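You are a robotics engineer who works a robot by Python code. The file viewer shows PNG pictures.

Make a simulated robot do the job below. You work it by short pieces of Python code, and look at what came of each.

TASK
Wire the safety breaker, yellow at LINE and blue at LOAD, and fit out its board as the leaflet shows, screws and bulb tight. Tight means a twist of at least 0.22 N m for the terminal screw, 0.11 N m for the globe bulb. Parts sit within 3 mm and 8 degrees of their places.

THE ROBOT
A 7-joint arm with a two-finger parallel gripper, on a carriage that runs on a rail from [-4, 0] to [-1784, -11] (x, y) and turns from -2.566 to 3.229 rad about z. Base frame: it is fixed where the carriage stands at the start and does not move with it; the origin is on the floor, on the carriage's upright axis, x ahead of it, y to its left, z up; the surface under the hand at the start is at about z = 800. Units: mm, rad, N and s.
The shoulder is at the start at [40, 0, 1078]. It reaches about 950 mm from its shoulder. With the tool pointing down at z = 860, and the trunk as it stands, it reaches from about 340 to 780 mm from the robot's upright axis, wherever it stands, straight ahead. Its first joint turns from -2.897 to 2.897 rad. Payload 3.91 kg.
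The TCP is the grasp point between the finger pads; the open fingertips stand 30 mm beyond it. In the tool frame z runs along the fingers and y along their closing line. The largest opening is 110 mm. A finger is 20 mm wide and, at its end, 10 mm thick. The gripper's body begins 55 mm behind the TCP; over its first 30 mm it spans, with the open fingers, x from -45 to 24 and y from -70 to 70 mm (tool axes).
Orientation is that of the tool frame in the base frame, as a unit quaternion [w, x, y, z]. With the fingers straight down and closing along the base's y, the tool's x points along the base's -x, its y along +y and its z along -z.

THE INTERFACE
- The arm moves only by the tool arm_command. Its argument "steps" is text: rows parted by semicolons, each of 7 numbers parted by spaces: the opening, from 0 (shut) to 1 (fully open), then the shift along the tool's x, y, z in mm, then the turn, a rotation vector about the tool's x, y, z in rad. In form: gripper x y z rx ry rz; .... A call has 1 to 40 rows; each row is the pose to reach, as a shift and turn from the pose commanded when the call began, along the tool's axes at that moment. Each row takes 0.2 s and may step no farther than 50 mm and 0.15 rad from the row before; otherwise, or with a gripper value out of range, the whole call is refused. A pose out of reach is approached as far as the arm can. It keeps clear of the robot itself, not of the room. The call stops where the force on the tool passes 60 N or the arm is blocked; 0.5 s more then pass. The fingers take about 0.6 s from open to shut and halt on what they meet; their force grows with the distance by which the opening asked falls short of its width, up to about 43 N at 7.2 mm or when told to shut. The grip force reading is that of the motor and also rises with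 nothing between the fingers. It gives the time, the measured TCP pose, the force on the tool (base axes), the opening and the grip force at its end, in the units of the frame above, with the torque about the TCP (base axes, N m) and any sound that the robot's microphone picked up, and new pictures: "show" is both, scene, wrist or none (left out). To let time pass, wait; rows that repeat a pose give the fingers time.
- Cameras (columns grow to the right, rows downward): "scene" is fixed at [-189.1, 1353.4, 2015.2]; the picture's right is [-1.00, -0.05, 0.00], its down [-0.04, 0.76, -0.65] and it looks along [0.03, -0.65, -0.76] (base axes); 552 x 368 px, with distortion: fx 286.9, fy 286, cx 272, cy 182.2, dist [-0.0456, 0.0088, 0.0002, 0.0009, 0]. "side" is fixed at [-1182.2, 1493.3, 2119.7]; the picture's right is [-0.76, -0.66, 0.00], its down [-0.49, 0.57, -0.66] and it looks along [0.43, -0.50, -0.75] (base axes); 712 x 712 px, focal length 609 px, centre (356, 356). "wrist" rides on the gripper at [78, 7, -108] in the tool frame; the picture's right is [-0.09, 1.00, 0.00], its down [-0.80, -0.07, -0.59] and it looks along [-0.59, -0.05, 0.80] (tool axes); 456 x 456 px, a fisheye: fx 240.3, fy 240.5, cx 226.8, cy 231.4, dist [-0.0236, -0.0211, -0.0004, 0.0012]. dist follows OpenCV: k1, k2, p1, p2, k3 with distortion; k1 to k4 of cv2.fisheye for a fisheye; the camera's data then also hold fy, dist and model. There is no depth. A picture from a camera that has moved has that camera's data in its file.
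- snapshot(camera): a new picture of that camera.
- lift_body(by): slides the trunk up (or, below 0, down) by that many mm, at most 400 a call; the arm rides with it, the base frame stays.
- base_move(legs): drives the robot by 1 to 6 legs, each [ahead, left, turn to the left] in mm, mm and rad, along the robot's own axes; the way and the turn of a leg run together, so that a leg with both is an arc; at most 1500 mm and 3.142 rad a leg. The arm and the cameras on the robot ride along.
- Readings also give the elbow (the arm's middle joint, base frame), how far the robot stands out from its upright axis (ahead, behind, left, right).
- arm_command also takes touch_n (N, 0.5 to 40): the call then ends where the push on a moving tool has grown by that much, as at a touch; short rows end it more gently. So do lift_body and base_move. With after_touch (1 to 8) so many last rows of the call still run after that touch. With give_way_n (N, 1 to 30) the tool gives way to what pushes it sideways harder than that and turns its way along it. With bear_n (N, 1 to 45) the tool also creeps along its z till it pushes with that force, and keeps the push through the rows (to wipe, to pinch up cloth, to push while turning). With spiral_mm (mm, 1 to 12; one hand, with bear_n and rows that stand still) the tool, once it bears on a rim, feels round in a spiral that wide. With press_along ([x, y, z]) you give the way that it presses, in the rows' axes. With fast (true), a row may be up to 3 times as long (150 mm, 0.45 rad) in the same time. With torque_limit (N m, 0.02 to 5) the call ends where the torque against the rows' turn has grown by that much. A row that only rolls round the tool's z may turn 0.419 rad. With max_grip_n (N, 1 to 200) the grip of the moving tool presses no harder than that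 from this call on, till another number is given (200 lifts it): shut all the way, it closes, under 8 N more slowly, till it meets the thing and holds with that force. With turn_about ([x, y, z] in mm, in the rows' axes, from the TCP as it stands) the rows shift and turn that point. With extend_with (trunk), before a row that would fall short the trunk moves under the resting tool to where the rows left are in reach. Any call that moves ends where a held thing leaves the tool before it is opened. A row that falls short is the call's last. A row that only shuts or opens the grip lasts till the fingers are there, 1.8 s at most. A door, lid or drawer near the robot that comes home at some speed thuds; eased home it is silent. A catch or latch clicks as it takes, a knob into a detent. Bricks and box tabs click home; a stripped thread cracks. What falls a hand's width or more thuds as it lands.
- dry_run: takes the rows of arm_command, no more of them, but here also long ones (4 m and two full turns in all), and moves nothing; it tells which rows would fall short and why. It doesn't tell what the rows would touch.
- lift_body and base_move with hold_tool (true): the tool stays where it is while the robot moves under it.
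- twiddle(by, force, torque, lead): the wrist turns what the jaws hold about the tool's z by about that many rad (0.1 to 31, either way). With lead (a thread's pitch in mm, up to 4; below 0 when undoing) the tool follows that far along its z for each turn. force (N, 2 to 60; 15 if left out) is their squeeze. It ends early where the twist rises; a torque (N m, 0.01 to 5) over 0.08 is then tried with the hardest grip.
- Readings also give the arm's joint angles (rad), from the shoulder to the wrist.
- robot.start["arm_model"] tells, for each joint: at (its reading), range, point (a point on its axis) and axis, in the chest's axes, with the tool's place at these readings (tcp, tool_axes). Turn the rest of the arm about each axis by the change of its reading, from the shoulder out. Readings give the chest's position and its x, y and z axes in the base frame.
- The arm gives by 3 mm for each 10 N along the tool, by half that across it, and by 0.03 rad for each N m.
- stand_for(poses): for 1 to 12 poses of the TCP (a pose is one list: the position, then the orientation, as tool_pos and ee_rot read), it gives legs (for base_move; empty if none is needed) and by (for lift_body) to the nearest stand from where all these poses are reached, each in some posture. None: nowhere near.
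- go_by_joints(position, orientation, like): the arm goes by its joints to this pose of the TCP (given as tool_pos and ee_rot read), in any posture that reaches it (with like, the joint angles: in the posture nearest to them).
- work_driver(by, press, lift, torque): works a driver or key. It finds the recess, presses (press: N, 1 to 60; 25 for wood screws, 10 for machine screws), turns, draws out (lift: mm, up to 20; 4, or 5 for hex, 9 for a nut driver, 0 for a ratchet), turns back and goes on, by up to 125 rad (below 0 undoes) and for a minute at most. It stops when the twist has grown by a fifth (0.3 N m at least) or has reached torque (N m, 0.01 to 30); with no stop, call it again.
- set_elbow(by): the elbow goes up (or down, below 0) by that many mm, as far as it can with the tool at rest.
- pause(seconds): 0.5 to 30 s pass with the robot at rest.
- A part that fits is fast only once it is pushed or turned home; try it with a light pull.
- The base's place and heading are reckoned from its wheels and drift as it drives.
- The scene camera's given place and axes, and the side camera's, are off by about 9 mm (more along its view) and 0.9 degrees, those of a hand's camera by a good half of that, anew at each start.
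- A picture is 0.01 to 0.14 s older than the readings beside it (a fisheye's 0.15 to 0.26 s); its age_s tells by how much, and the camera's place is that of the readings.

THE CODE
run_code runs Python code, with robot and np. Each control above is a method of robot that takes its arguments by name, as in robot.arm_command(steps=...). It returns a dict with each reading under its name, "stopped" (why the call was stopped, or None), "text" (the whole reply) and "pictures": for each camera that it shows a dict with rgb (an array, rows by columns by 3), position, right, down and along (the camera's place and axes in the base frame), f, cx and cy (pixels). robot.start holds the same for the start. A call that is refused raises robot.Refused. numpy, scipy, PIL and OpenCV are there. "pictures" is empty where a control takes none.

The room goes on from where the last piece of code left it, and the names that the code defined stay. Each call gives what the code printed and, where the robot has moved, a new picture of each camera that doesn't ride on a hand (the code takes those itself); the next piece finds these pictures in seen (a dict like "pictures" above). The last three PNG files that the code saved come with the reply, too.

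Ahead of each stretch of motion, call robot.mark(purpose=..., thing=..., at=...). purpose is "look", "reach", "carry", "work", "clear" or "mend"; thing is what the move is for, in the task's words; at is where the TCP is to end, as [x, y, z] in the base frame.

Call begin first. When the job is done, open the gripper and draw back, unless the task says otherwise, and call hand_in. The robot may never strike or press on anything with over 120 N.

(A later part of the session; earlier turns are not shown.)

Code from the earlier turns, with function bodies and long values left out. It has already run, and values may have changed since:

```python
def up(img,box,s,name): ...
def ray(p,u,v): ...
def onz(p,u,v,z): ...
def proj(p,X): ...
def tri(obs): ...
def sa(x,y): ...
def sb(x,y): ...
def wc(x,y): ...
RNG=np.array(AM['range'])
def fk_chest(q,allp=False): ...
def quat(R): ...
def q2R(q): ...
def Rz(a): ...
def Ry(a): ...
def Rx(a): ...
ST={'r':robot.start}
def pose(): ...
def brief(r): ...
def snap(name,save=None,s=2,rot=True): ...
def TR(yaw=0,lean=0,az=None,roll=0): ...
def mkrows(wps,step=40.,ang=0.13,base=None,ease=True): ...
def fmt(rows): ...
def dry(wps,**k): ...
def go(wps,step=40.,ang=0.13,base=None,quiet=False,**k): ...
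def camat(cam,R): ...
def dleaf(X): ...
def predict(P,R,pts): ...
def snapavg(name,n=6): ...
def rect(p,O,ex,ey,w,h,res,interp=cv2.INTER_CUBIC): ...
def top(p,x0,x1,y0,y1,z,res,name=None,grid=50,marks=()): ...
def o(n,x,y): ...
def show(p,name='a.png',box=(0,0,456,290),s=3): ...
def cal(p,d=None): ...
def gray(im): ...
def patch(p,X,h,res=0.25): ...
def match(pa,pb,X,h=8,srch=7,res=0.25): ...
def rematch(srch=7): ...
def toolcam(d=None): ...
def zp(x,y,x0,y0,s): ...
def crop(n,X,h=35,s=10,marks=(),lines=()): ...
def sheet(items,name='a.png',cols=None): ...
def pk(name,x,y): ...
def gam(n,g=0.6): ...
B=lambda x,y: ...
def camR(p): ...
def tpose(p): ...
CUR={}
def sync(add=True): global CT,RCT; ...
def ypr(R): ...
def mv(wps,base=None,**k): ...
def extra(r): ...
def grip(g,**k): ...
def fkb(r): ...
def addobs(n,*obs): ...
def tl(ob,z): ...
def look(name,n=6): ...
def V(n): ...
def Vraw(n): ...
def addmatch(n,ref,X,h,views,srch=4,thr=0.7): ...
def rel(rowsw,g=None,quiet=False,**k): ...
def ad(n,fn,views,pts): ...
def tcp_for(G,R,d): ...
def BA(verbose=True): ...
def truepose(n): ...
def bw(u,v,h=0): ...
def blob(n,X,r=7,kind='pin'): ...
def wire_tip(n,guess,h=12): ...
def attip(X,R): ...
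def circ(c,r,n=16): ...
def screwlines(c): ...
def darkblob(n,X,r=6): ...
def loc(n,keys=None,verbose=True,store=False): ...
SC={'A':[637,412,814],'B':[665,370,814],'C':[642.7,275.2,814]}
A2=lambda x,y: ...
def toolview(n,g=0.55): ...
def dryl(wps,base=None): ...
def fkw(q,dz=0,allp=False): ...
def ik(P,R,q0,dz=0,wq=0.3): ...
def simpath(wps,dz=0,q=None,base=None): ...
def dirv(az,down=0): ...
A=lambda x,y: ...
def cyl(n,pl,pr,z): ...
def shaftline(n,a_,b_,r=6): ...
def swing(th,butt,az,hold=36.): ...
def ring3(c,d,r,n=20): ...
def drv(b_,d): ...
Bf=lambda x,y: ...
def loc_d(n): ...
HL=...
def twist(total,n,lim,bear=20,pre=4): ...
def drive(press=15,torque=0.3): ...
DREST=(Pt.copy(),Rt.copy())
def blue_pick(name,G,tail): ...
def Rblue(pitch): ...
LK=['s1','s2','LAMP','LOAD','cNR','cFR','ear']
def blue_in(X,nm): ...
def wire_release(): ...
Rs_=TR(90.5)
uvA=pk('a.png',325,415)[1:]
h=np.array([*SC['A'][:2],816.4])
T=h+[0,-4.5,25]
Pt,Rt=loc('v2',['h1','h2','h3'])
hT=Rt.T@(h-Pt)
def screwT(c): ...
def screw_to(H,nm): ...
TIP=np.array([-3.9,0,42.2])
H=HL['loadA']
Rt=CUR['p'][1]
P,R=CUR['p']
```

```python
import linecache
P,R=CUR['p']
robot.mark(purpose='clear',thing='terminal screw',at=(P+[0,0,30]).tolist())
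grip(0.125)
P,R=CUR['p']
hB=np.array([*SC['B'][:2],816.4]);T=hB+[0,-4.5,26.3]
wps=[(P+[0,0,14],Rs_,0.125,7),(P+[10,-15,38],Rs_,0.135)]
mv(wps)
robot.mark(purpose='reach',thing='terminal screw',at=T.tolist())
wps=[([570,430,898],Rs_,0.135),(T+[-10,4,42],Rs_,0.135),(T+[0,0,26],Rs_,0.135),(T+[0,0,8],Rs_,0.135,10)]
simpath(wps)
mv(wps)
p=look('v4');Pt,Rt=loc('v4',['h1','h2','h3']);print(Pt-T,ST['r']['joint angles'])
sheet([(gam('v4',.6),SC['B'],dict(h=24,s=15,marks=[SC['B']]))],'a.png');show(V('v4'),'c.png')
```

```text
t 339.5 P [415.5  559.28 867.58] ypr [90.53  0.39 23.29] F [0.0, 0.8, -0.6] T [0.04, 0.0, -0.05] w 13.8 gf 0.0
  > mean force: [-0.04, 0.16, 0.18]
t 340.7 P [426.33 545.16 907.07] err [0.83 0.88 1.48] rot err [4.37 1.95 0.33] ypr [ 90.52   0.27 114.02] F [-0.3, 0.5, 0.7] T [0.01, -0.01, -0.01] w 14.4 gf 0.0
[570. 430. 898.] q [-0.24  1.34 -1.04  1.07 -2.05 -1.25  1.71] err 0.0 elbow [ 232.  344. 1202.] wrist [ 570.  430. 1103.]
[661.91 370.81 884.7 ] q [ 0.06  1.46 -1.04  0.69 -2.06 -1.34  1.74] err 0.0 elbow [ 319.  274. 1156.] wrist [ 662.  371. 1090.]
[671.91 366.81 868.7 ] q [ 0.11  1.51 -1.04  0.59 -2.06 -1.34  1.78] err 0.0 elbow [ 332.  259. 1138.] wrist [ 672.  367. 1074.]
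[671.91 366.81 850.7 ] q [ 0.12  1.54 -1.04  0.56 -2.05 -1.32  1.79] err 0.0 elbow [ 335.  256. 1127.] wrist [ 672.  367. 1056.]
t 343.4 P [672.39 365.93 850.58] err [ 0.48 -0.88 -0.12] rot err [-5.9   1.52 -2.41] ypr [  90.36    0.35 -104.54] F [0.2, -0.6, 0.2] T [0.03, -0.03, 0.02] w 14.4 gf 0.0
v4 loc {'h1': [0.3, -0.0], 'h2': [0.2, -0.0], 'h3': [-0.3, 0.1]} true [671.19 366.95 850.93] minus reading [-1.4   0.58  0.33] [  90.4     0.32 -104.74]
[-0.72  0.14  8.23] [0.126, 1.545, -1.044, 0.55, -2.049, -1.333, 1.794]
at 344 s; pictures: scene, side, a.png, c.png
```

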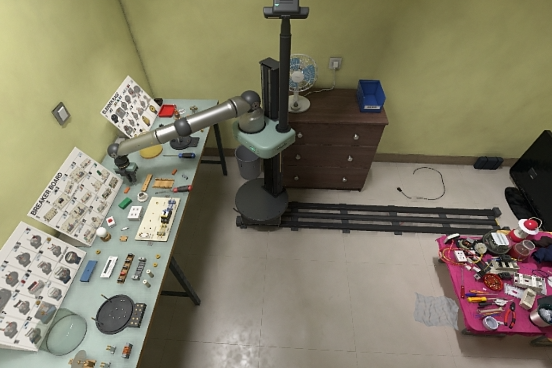

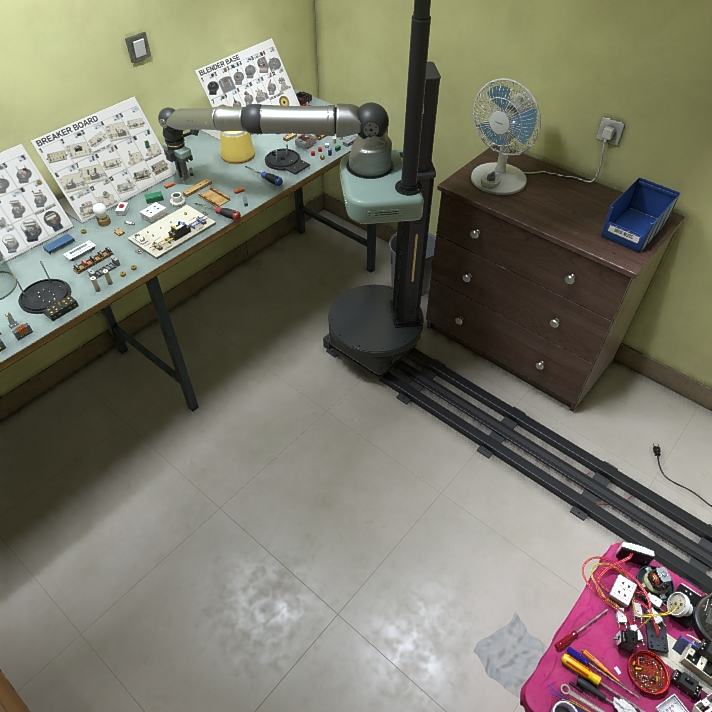

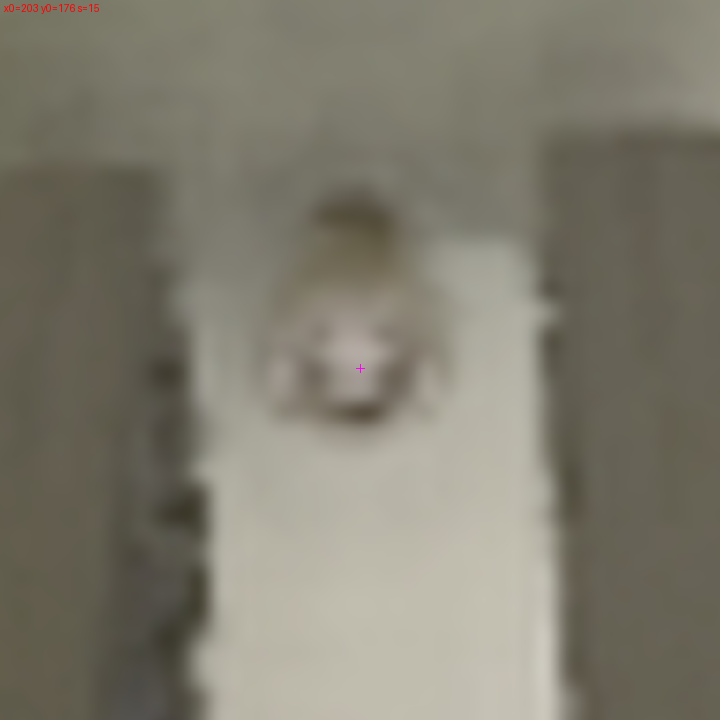

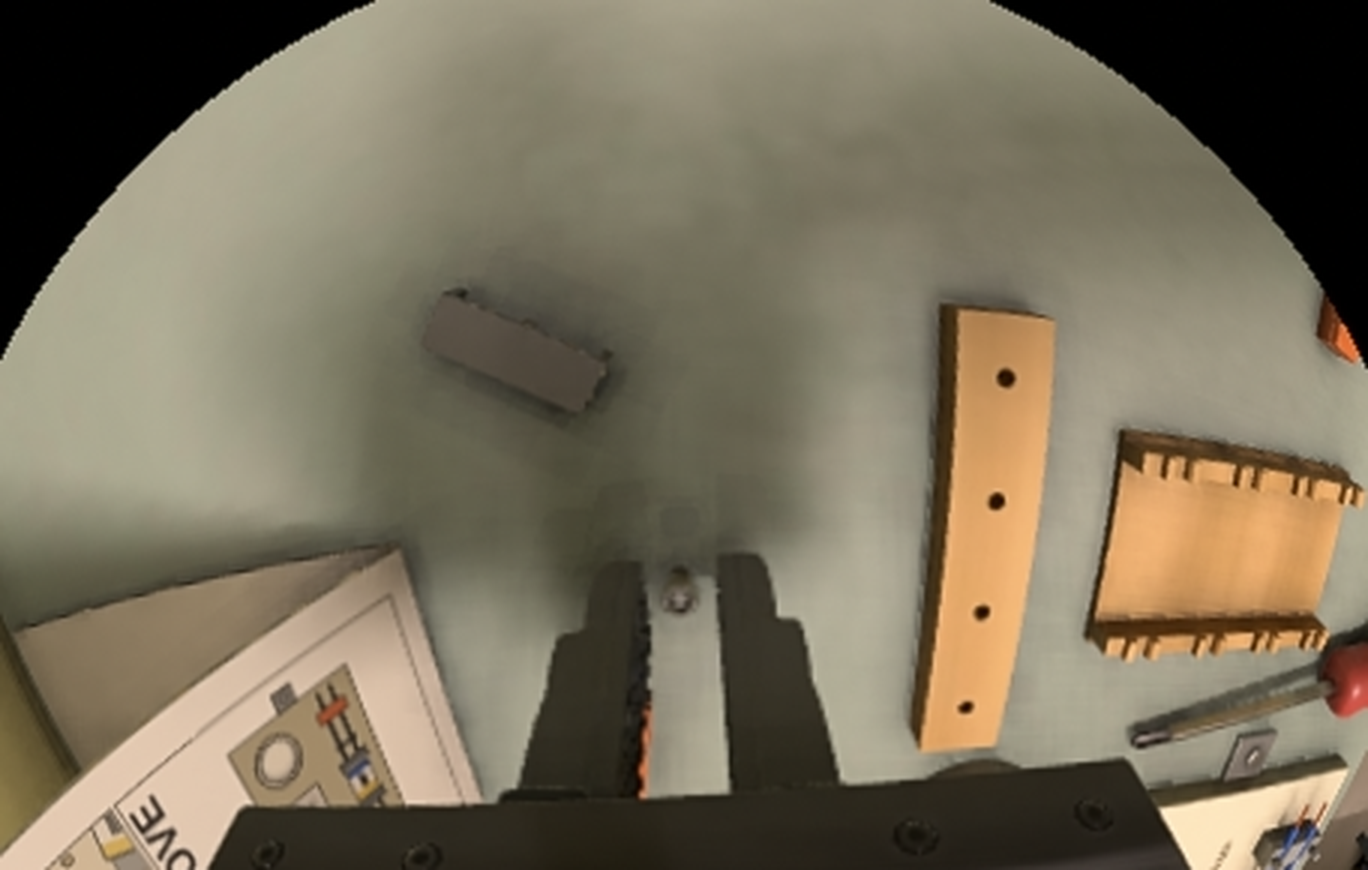

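```python
uvB=pk('a.png',356,362)[1:]
SC['B']=onz(V('v4'),*uvB,815.6);print(SC['B'])
R=CUR['p'][1];h=np.array([*SC['B'][:2],816.4]);T=h+[0,-4.5,26.0]
mv([(T+[0,0,6],Rs_,0.125),(T,Rs_,0.125,4)])
grip(0.0)
p=look('v5');Pt,Rt=loc('v5',['h1','h2','h3']);hT=Rt.T@(h-Pt);print(hT)
sheet([(toolview('v5'),hT,dict(h=24,s=15)),(toolview('v5'),hT,dict(h=24,s=15,lines=screwT(hT))),(toolview('v2'),hT,dict(h=24,s=15,lines=screwT(np.array([-3.9,0,42.2-16.9]))))],'a.png')
```

```text
[672.11 370.95 815.6 ]
t 344.7 P [673.19 365.75 842.44] err [ 1.09 -0.69  0.04] rot err [4.21 3.19 0.28] ypr [ 90.52   0.3  127.14] F [-0.3, -0.4, 0.2] T [-0.01, -0.04, -0.02] w 13.6 gf 0.0
t 345.3 P [673.19 365.76 842.33] ypr [ 90.51   0.31 127.1 ] F [-0.2, -0.2, 1.2] T [0.07, 0.04, 0.02] w 7.8 gf 42.8
  > mean force: [0.15, -0.17, -0.07]
v5 loc {'h1': [0.2, -0.1], 'h2': [0.1, 0.0], 'h3': [-0.2, 0.1]} true [672.63 366.42 842.63] minus reading [-0.56  0.55  0.3 ] [ 90.52   0.32 127.12]
[-4.42  0.4  26.25]
at 346 s; pictures: scene, side
```

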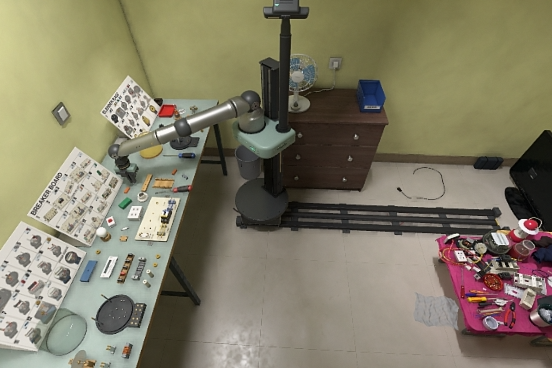

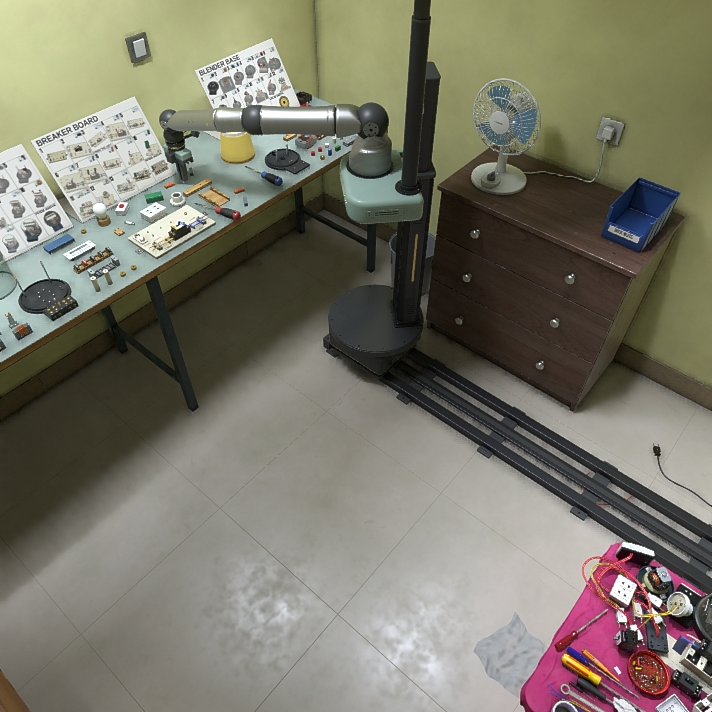

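```python
sheet([(toolview('v5'),hT,dict(h=20,s=12)),(toolview('v5'),hT,dict(h=20,s=12,lines=screwT(hT))),(toolview('v2'),hT,dict(h=20,s=12,lines=screwT(np.array([-3.9,0,42.2-16.9]))))],'b.png')
```

```text
at 346 s; pictures: b.png
```

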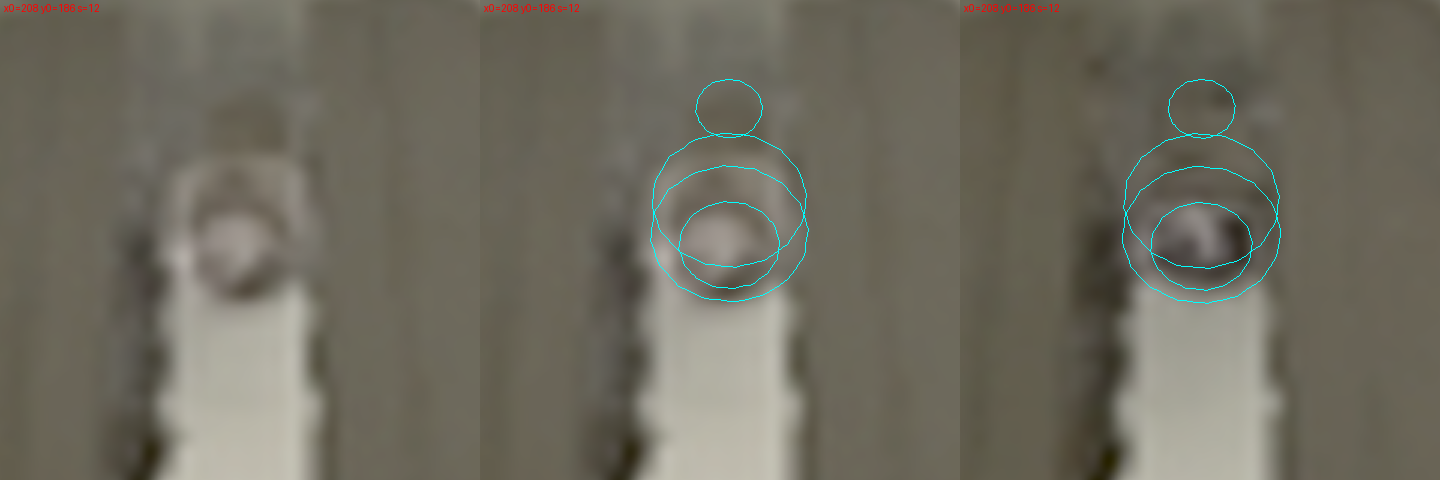

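```python
TIP=np.array([-4.5,0.1,43.1]);H=HL['loadB'];screw_to(H,'v6')
```

```text
t 348.9 P [397.72 559.07 878.65] err [-1.71 -0.88 -3.05] rot err [-3.99 -6.37 -0.96] ypr [ 90.44   0.43 -32.1 ] F [-0.7, -0.1, 0.4] T [0.01, 0.01, -0.02] w 7.7 gf 43.2
v6 loc {'s1': [0.1, -0.0], 's2': [-0.1, -0.1], 'LAMP': [-0.0, -0.0], 'LOAD': [-0.0, 0.0], 'cNR': [0.1, -0.1], 'cFR': [-0.2, 0.2]} true [398.05 559.34 879.36] minus reading [ 0.22 -0.21  0.43] [ 90.47   0.46 -32.7 ]
tip [-1.09 -0.8   1.64]
at 349 s; pictures: scene, side, a.png
```

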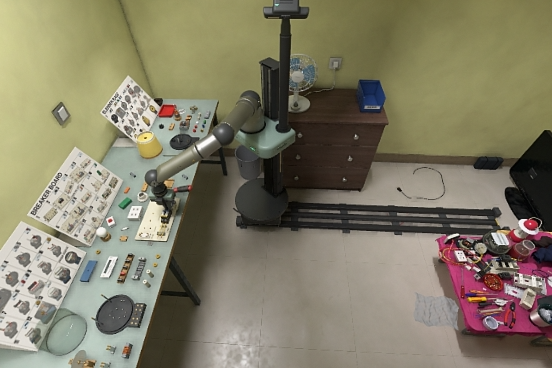

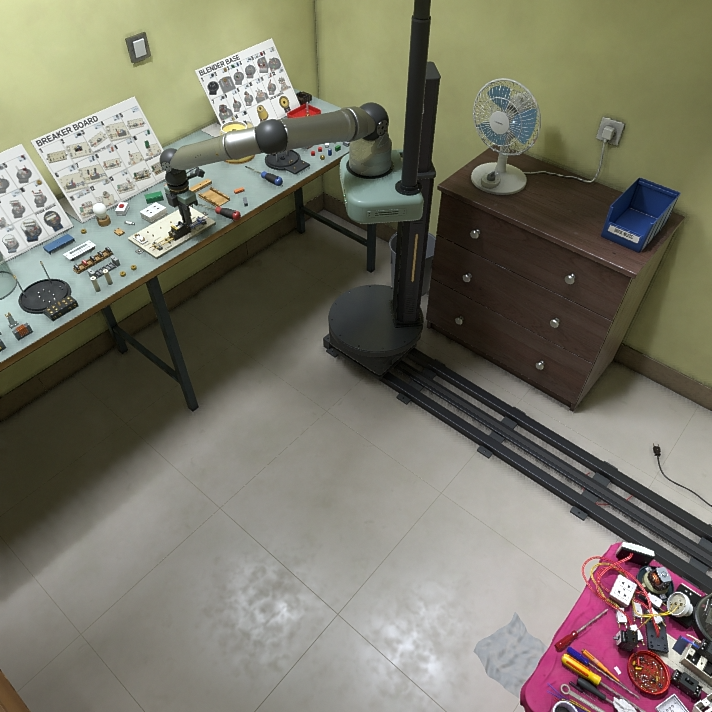

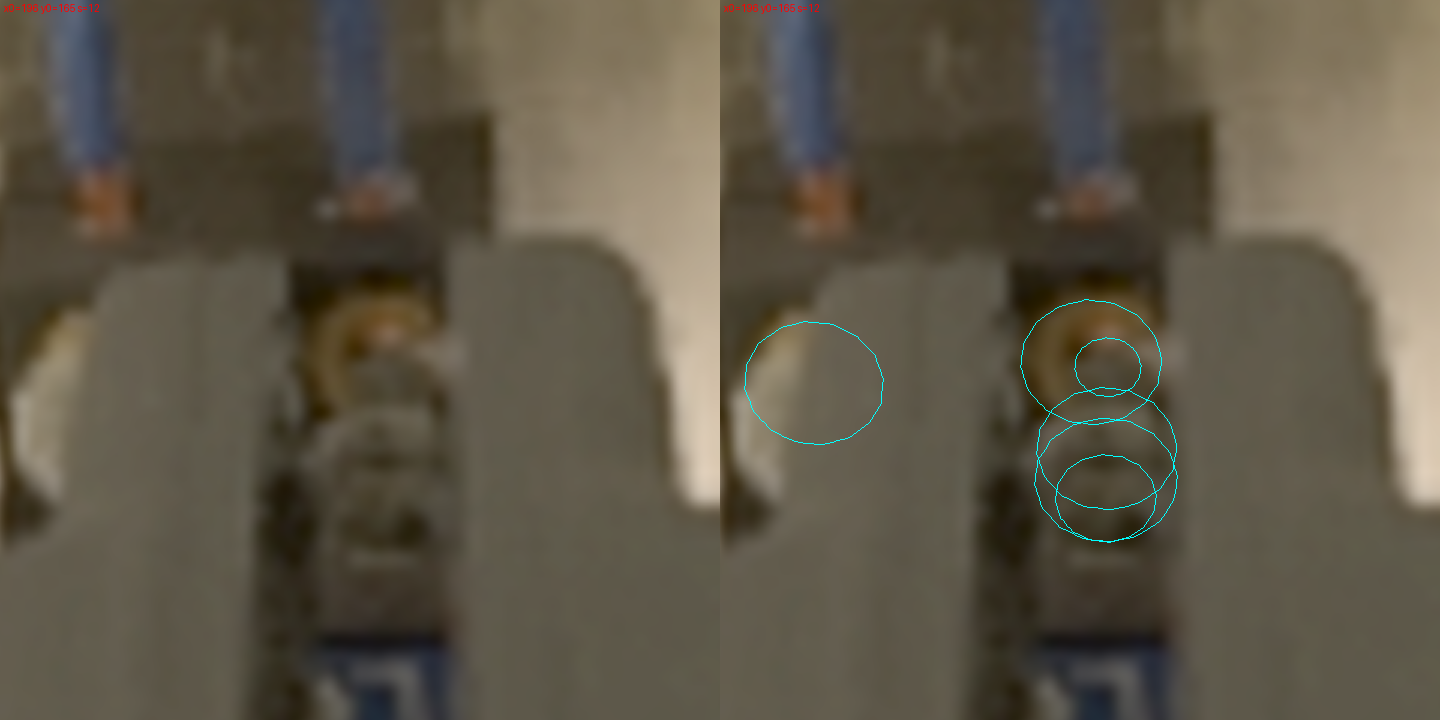

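```python
Rt=CUR['p'][1];H2=H+[-0.2,-0.1,0]
mv([attip(H2+[0,0,1.6],Rt),attip(H2+[0,0,0.8],Rt),attip(H2+[0,0,-4.6],Rt)+(None,1.5)],touch_n=2.5)
p=look('v7');Pt,Rt=loc('v7',LK);tw=Pt+Rt@TIP;print('tip',tw-H,ST['r']['text'].split('\n')[3:6])
sheet([(gam('v7',.6),H,dict(h=30,s=12)),(gam('v7',.6),H,dict(h=30,s=12,lines=screwlines(tw+[0,0,16.3])+[circ(H,4.3)]))],'a.png')
```

```text
t 350.9 P [399.94 559.95 873.52] err [ 0.99 -0.09  0.41] rot err [0.08 0.56 0.55] ypr [ 90.5    0.43 -34.44] F [-0.5, 0.1, -0.3] T [0.0, 0.01, -0.03] w 7.7 gf 43.2
v7 loc {'s1': [0.0, -0.0], 's2': [-0.0, -0.1], 'LAMP': [0.1, -0.1], 'LOAD': [-0.0, 0.0], 'cNR': [0.2, 0.1], 'cFR': [-0.2, 0.1]} true [399.35 560.05 873.79] minus reading [-0.5   0.09  0.16] [ 90.49   0.43 -34.22]
tip [ 0.18 -0.09 -3.93] ['wrist_force: [-0.9, 0.2, 0.0]', 'mean force: [0.24, -0.09, -0.2]', 'torque: [-0.01, 0.0, 0.0]']
at 351 s; pictures: scene, side, a.png
```

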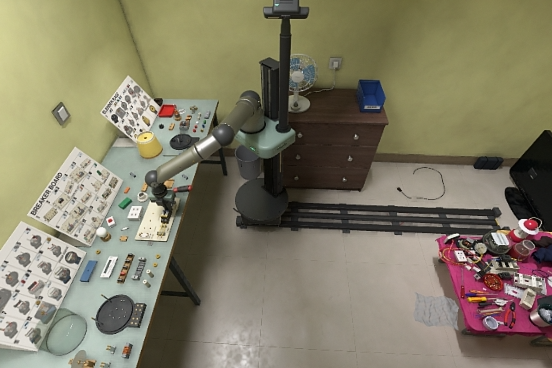

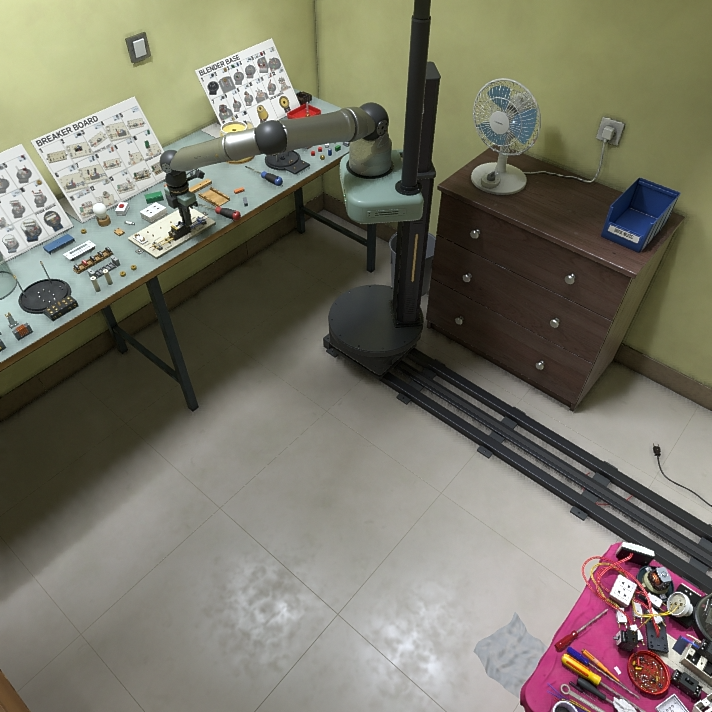

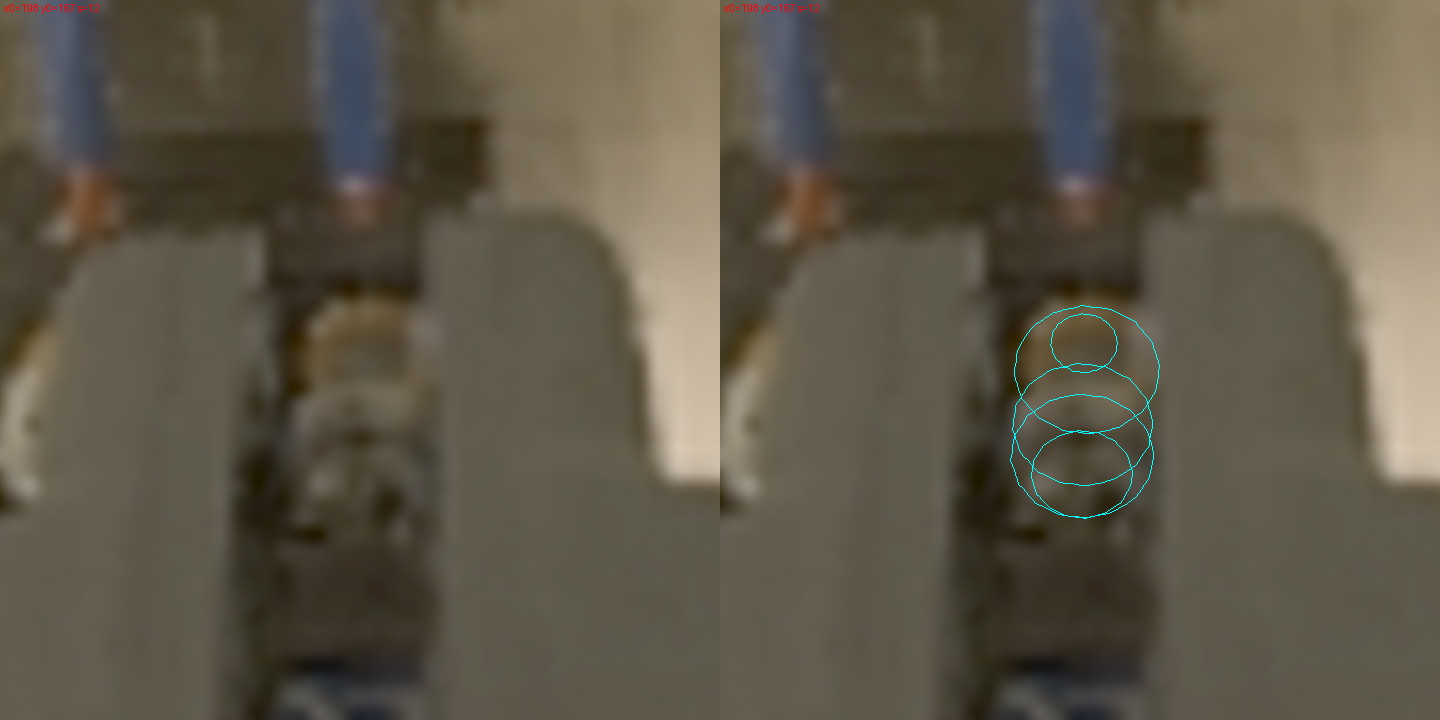

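```python
P,R=CUR['p']
robot.mark(purpose='clear',thing='terminal screw',at=(P+[0,-8,30]).tolist())
grip(0.105)
P,R=CUR['p']
mv([(P+[0,0,10],Rs_,0.105,5),(P+[0,-10,30],Rs_,0.3)])
p=look('v8');Pt,Rt=loc('v8',LK)
Hm=(HL['loadA']+HL['loadB'])/2
sheet([(gam('v8',.6),Hm,dict(h=30,s=12)),(gam('v8',.6),Hm,dict(h=30,s=12,lines=[circ(HL[k]+[0,0,7],4.4) for k in HL]))],'a.png')
show(V('v8'),'b.png')
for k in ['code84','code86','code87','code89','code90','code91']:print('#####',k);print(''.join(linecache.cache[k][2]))
```

```text
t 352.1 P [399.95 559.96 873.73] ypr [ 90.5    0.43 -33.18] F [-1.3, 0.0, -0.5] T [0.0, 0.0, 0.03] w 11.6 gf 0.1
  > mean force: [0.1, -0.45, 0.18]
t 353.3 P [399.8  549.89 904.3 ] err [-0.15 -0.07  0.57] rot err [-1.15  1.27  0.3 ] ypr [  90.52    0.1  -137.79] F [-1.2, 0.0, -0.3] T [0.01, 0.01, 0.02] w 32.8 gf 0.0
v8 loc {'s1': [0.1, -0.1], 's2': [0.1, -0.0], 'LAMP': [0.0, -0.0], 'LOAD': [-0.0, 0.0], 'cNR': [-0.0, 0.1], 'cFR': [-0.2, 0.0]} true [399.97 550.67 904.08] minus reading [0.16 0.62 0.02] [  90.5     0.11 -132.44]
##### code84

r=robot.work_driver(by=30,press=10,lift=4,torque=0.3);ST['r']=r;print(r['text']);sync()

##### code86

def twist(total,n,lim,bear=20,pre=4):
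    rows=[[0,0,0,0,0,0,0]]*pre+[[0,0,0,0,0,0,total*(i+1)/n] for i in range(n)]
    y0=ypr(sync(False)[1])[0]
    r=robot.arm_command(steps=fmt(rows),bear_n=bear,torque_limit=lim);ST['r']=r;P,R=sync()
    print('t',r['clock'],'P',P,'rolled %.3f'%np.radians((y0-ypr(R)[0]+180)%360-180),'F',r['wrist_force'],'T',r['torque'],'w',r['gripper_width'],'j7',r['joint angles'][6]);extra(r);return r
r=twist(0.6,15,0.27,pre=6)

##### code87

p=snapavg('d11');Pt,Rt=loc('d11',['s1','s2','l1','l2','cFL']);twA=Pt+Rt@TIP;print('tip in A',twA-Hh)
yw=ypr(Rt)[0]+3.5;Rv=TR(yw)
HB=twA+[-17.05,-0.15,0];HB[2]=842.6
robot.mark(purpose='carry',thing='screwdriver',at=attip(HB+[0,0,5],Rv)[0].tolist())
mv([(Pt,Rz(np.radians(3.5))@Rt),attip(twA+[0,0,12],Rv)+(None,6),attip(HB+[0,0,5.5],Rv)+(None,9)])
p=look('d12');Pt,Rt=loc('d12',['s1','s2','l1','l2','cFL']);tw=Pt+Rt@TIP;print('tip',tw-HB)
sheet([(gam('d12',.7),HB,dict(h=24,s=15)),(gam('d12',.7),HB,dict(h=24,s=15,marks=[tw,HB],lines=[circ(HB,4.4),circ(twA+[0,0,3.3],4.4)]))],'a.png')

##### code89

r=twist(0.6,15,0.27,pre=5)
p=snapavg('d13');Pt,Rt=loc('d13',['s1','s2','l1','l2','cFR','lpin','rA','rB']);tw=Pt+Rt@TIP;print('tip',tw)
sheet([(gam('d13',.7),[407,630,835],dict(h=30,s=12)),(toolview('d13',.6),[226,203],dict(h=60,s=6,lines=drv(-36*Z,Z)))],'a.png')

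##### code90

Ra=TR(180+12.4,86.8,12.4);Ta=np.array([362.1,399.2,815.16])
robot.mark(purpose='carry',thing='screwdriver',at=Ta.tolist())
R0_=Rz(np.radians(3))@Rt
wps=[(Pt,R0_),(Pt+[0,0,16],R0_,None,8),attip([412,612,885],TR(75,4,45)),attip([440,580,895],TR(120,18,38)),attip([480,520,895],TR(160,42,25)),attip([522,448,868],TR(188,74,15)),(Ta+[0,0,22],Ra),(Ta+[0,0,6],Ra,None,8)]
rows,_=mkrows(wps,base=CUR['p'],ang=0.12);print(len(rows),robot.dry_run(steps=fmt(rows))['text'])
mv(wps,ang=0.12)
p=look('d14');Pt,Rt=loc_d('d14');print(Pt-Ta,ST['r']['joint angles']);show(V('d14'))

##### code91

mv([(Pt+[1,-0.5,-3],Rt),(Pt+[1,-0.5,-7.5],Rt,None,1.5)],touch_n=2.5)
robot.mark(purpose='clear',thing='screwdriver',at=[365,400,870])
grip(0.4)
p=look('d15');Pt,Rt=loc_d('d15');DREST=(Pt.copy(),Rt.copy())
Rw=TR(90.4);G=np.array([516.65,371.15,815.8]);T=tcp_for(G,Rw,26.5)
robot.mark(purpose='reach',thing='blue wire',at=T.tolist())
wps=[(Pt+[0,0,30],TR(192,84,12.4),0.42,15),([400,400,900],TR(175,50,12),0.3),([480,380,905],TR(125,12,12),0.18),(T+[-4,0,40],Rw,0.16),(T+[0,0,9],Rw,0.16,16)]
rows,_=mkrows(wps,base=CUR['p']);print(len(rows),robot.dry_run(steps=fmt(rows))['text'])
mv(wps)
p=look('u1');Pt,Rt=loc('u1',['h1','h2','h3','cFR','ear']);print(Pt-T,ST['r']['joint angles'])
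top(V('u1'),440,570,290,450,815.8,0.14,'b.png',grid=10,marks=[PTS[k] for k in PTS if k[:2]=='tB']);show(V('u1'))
at 354 s; pictures: scene, side, a.png, b.png
```

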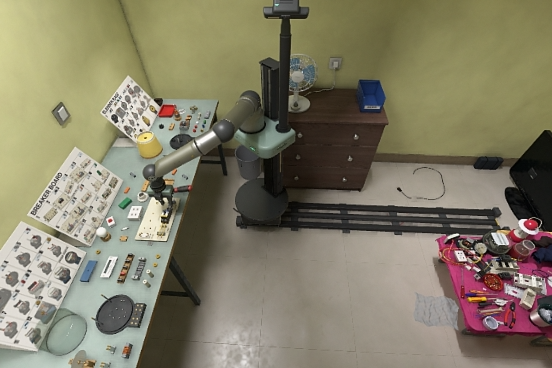

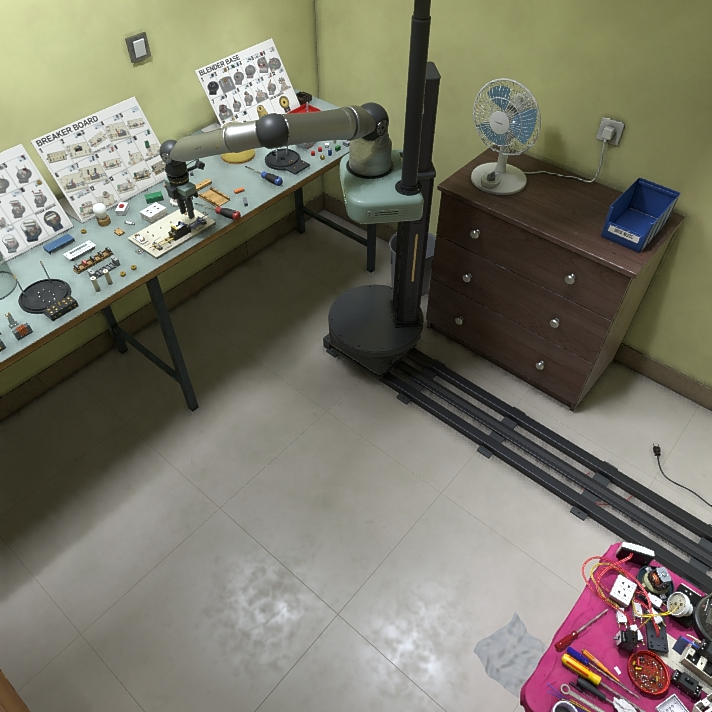

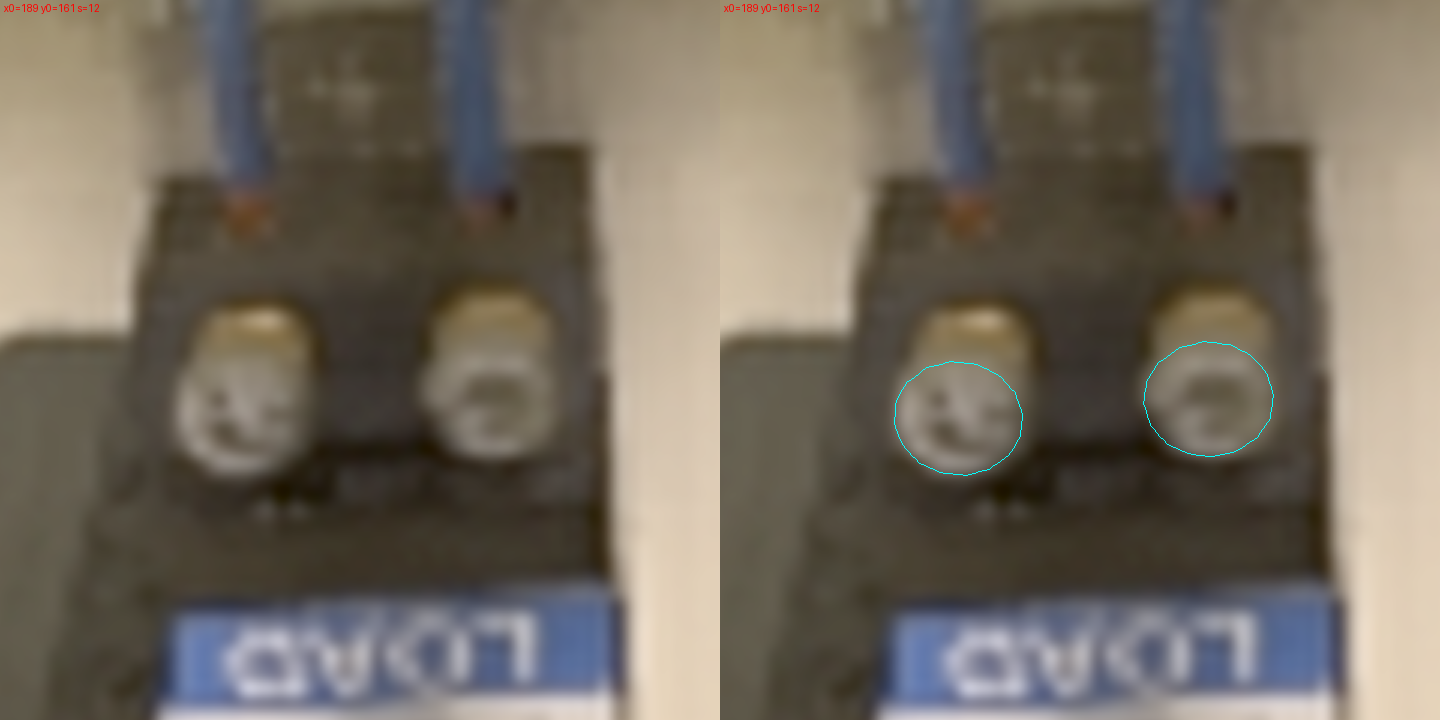

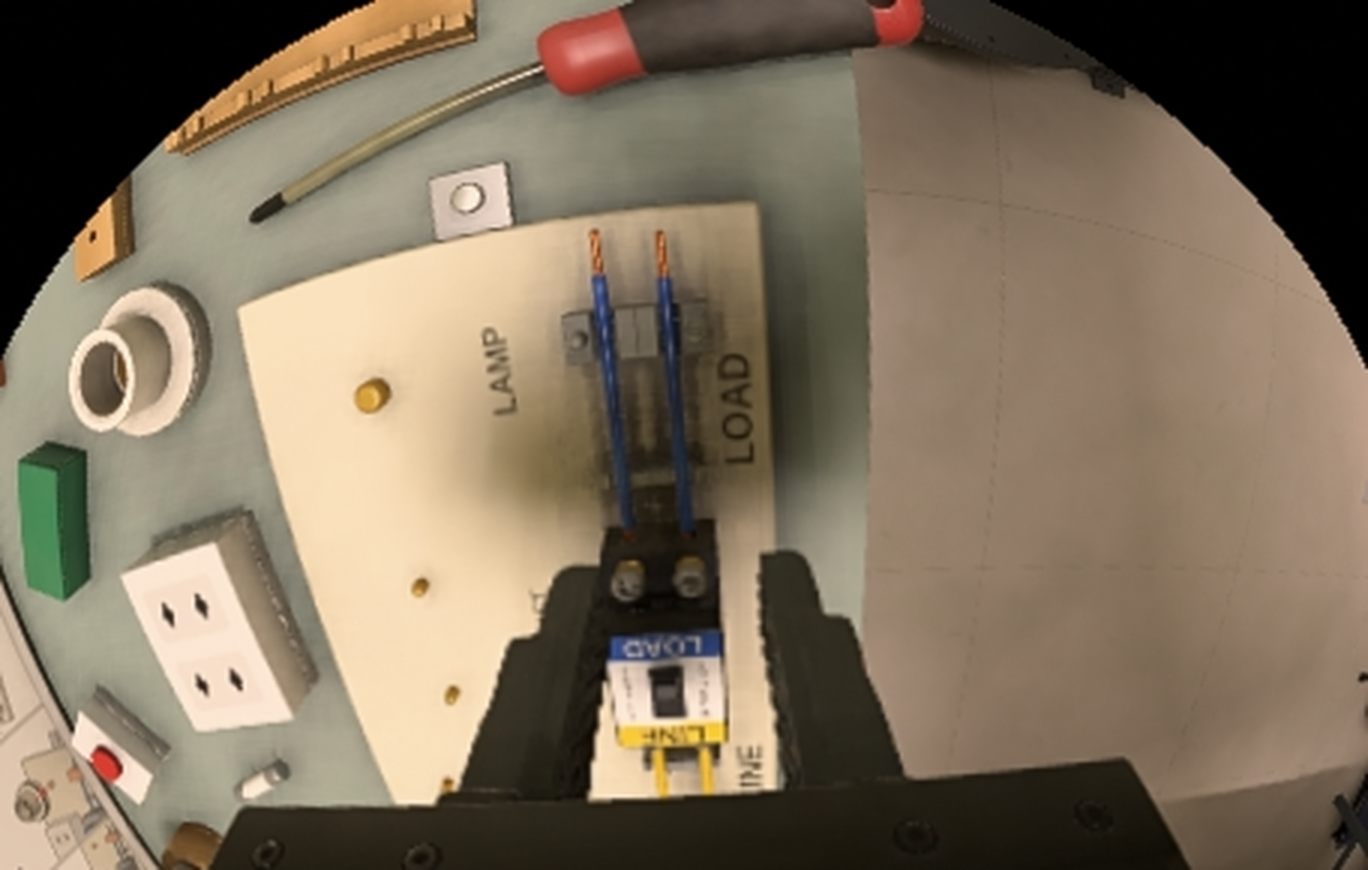

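```python
Pd,Rd=DREST
wps=[([398,500,912],TR(125,12,12),0.4),([390,425,900],TR(175,50,12),0.46),(Pd+[0,0,40],TR(192,82,12.4),0.48),(Pd+[0,0,20],Rd,0.48,15)]
print(ST['r']['joint angles'],RNG)
q=simpath(wps)
rows,_=mkrows(wps,base=CUR['p']);print(len(rows),robot.dry_run(steps=fmt(rows))['text'])
TIP=np.array([-0.2,0.2,168.2]);Hh=HL['loadA']+[0,0,8]
w2=[(Pd+[0,0,25],Rd),attip([522,448,872],TR(188,74,15)),attip([480,500,895],TR(160,42,25)),attip([425,555,890],TR(110,8,45)),attip(Hh+[0,0,30],TR(90.5)),attip(Hh+[0,0,6],TR(90.5))]
q2=simpath(w2,q=q,base=wps[-1][:2])
```

```text
[-0.635, 1.285, -1.058, 1.265, -2.028, -1.201, 1.936] [[-2.86  2.86]
 [-1.47  2.06]
 [-2.57  2.57]
 [ 0.03  2.57]
 [-2.86  2.86]
 [-2.01  2.01]
 [-3.    3.  ]]
[398. 500. 912.] q [-0.76  1.15 -1.03  1.61 -2.04 -0.86  1.19] err 0.0 elbow [  49.  385. 1272.] wrist [ 356.  491. 1113.]
[390. 425. 900.] q [-0.76  0.94 -0.64  2.11 -2.37  0.35  0.59] err 0.0 elbow [  40.  355. 1334.] wrist [ 236.  392. 1032.]
[362.34 400.05 855.09] q [-1.04  1.42 -0.67  2.1  -1.94  0.84  0.5 ] err 0.0 elbow [ -65.  400. 1161.] wrist [164. 356. 884.]
[362.34 400.05 835.09] q [-1.04  1.51 -0.65  2.03 -1.83  0.91  0.46] err 0.0 elbow [ -66.  400. 1125.] wrist [162. 357. 847.]
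21 every row is in reach
[362.34 400.05 840.09] q [-1.04  1.5  -0.65  2.04 -1.83  0.91  0.46] err 0.0 elbow [ -66.  400. 1129.] wrist [162. 357. 852.]
[365.84 406.34 918.58] q [-0.97  1.13 -0.7   2.24 -2.22  0.8   0.58] err 0.0 elbow [ -33.  381. 1270.] wrist [176. 355. 975.]
[ 378.19  452.52 1020.19] q [-0.79  0.59 -0.74  2.11 -2.3   0.06  0.59] err 0.0 elbow [  40.  265. 1434.] wrist [ 254.  395. 1173.]
[ 408.7   538.33 1056.58] q [-0.67  0.95 -1.04  1.37 -2.26 -1.15  1.63] err 0.0 elbow [  79.  348. 1338.] wrist [ 388.  518. 1260.]
[ 416.55  564.45 1040.8 ] q [-0.56  1.1  -1.05  1.1  -2.24 -1.38  2.06] err 0.0 elbow [ 117.  366. 1290.] wrist [ 416.  564. 1246.]
[ 416.55  564.45 1016.8 ] q [-0.57  1.12 -1.03  1.12 -2.22 -1.34  2.05] err 0.0 elbow [ 117.  370. 1281.] wrist [ 416.  564. 1222.]
at 354 s; pictures: scene, side
```

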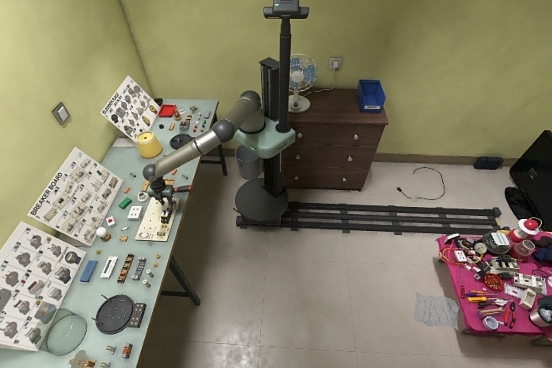

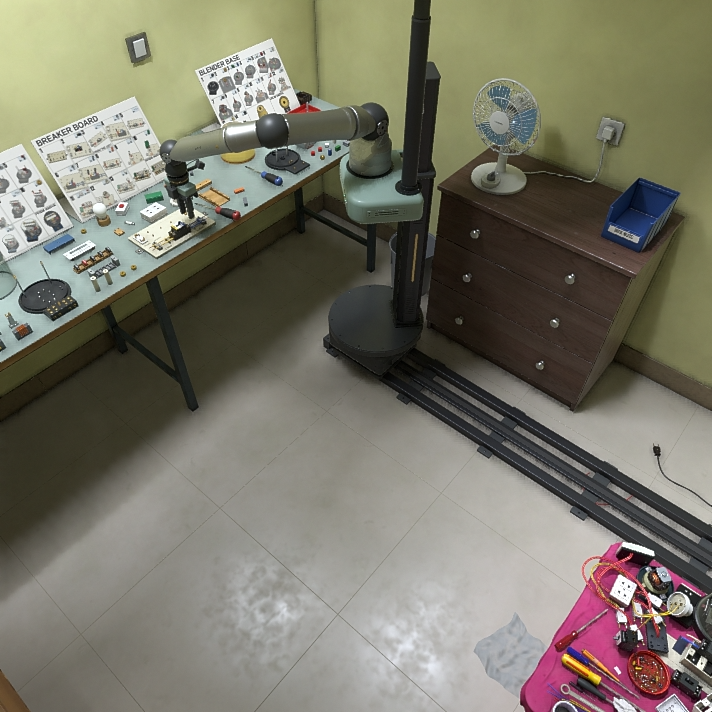

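```python
robot.mark(purpose='reach',thing='screwdriver',at=Pd.tolist())
wps=[([398,500,912],TR(125,12,12),0.4),([390,425,900],TR(175,50,12),0.46),(Pd+[0,0,42],TR(192,82,12.4),0.48),(Pd+[0,0,24],Rd,0.48,15),(Pd+[0,0,5],Rd,0.46,10)]
mv(wps,ang=0.12)
p=look('e1');Pt,Rt=loc_d('e1');print(Pt-Pd,ST['r']['joint angles'])
butt=Pd-36*Rd[:,2]
show(V('e1'),'a.png');show(V('d15'),'b.png')
```

```text
t 359.6 P [363.32 399.63 820.72] err [ 0.98 -0.42  0.63] rot err [0.84 2.23 4.57] ypr [-167.63   86.64   12.48] F [0.3, 0.4, 0.9] T [0.0, 0.0, -0.02] w 51.0 gf 0.1
e1 7 true [362.41 399.47 819.28] [-167.73   86.52   12.46]
[ 0.08 -0.58  4.19] [-0.916, 1.482, -0.532, 1.995, -1.869, 1.049, 0.424]
at 360 s; pictures: scene, side, a.png, b.png
```

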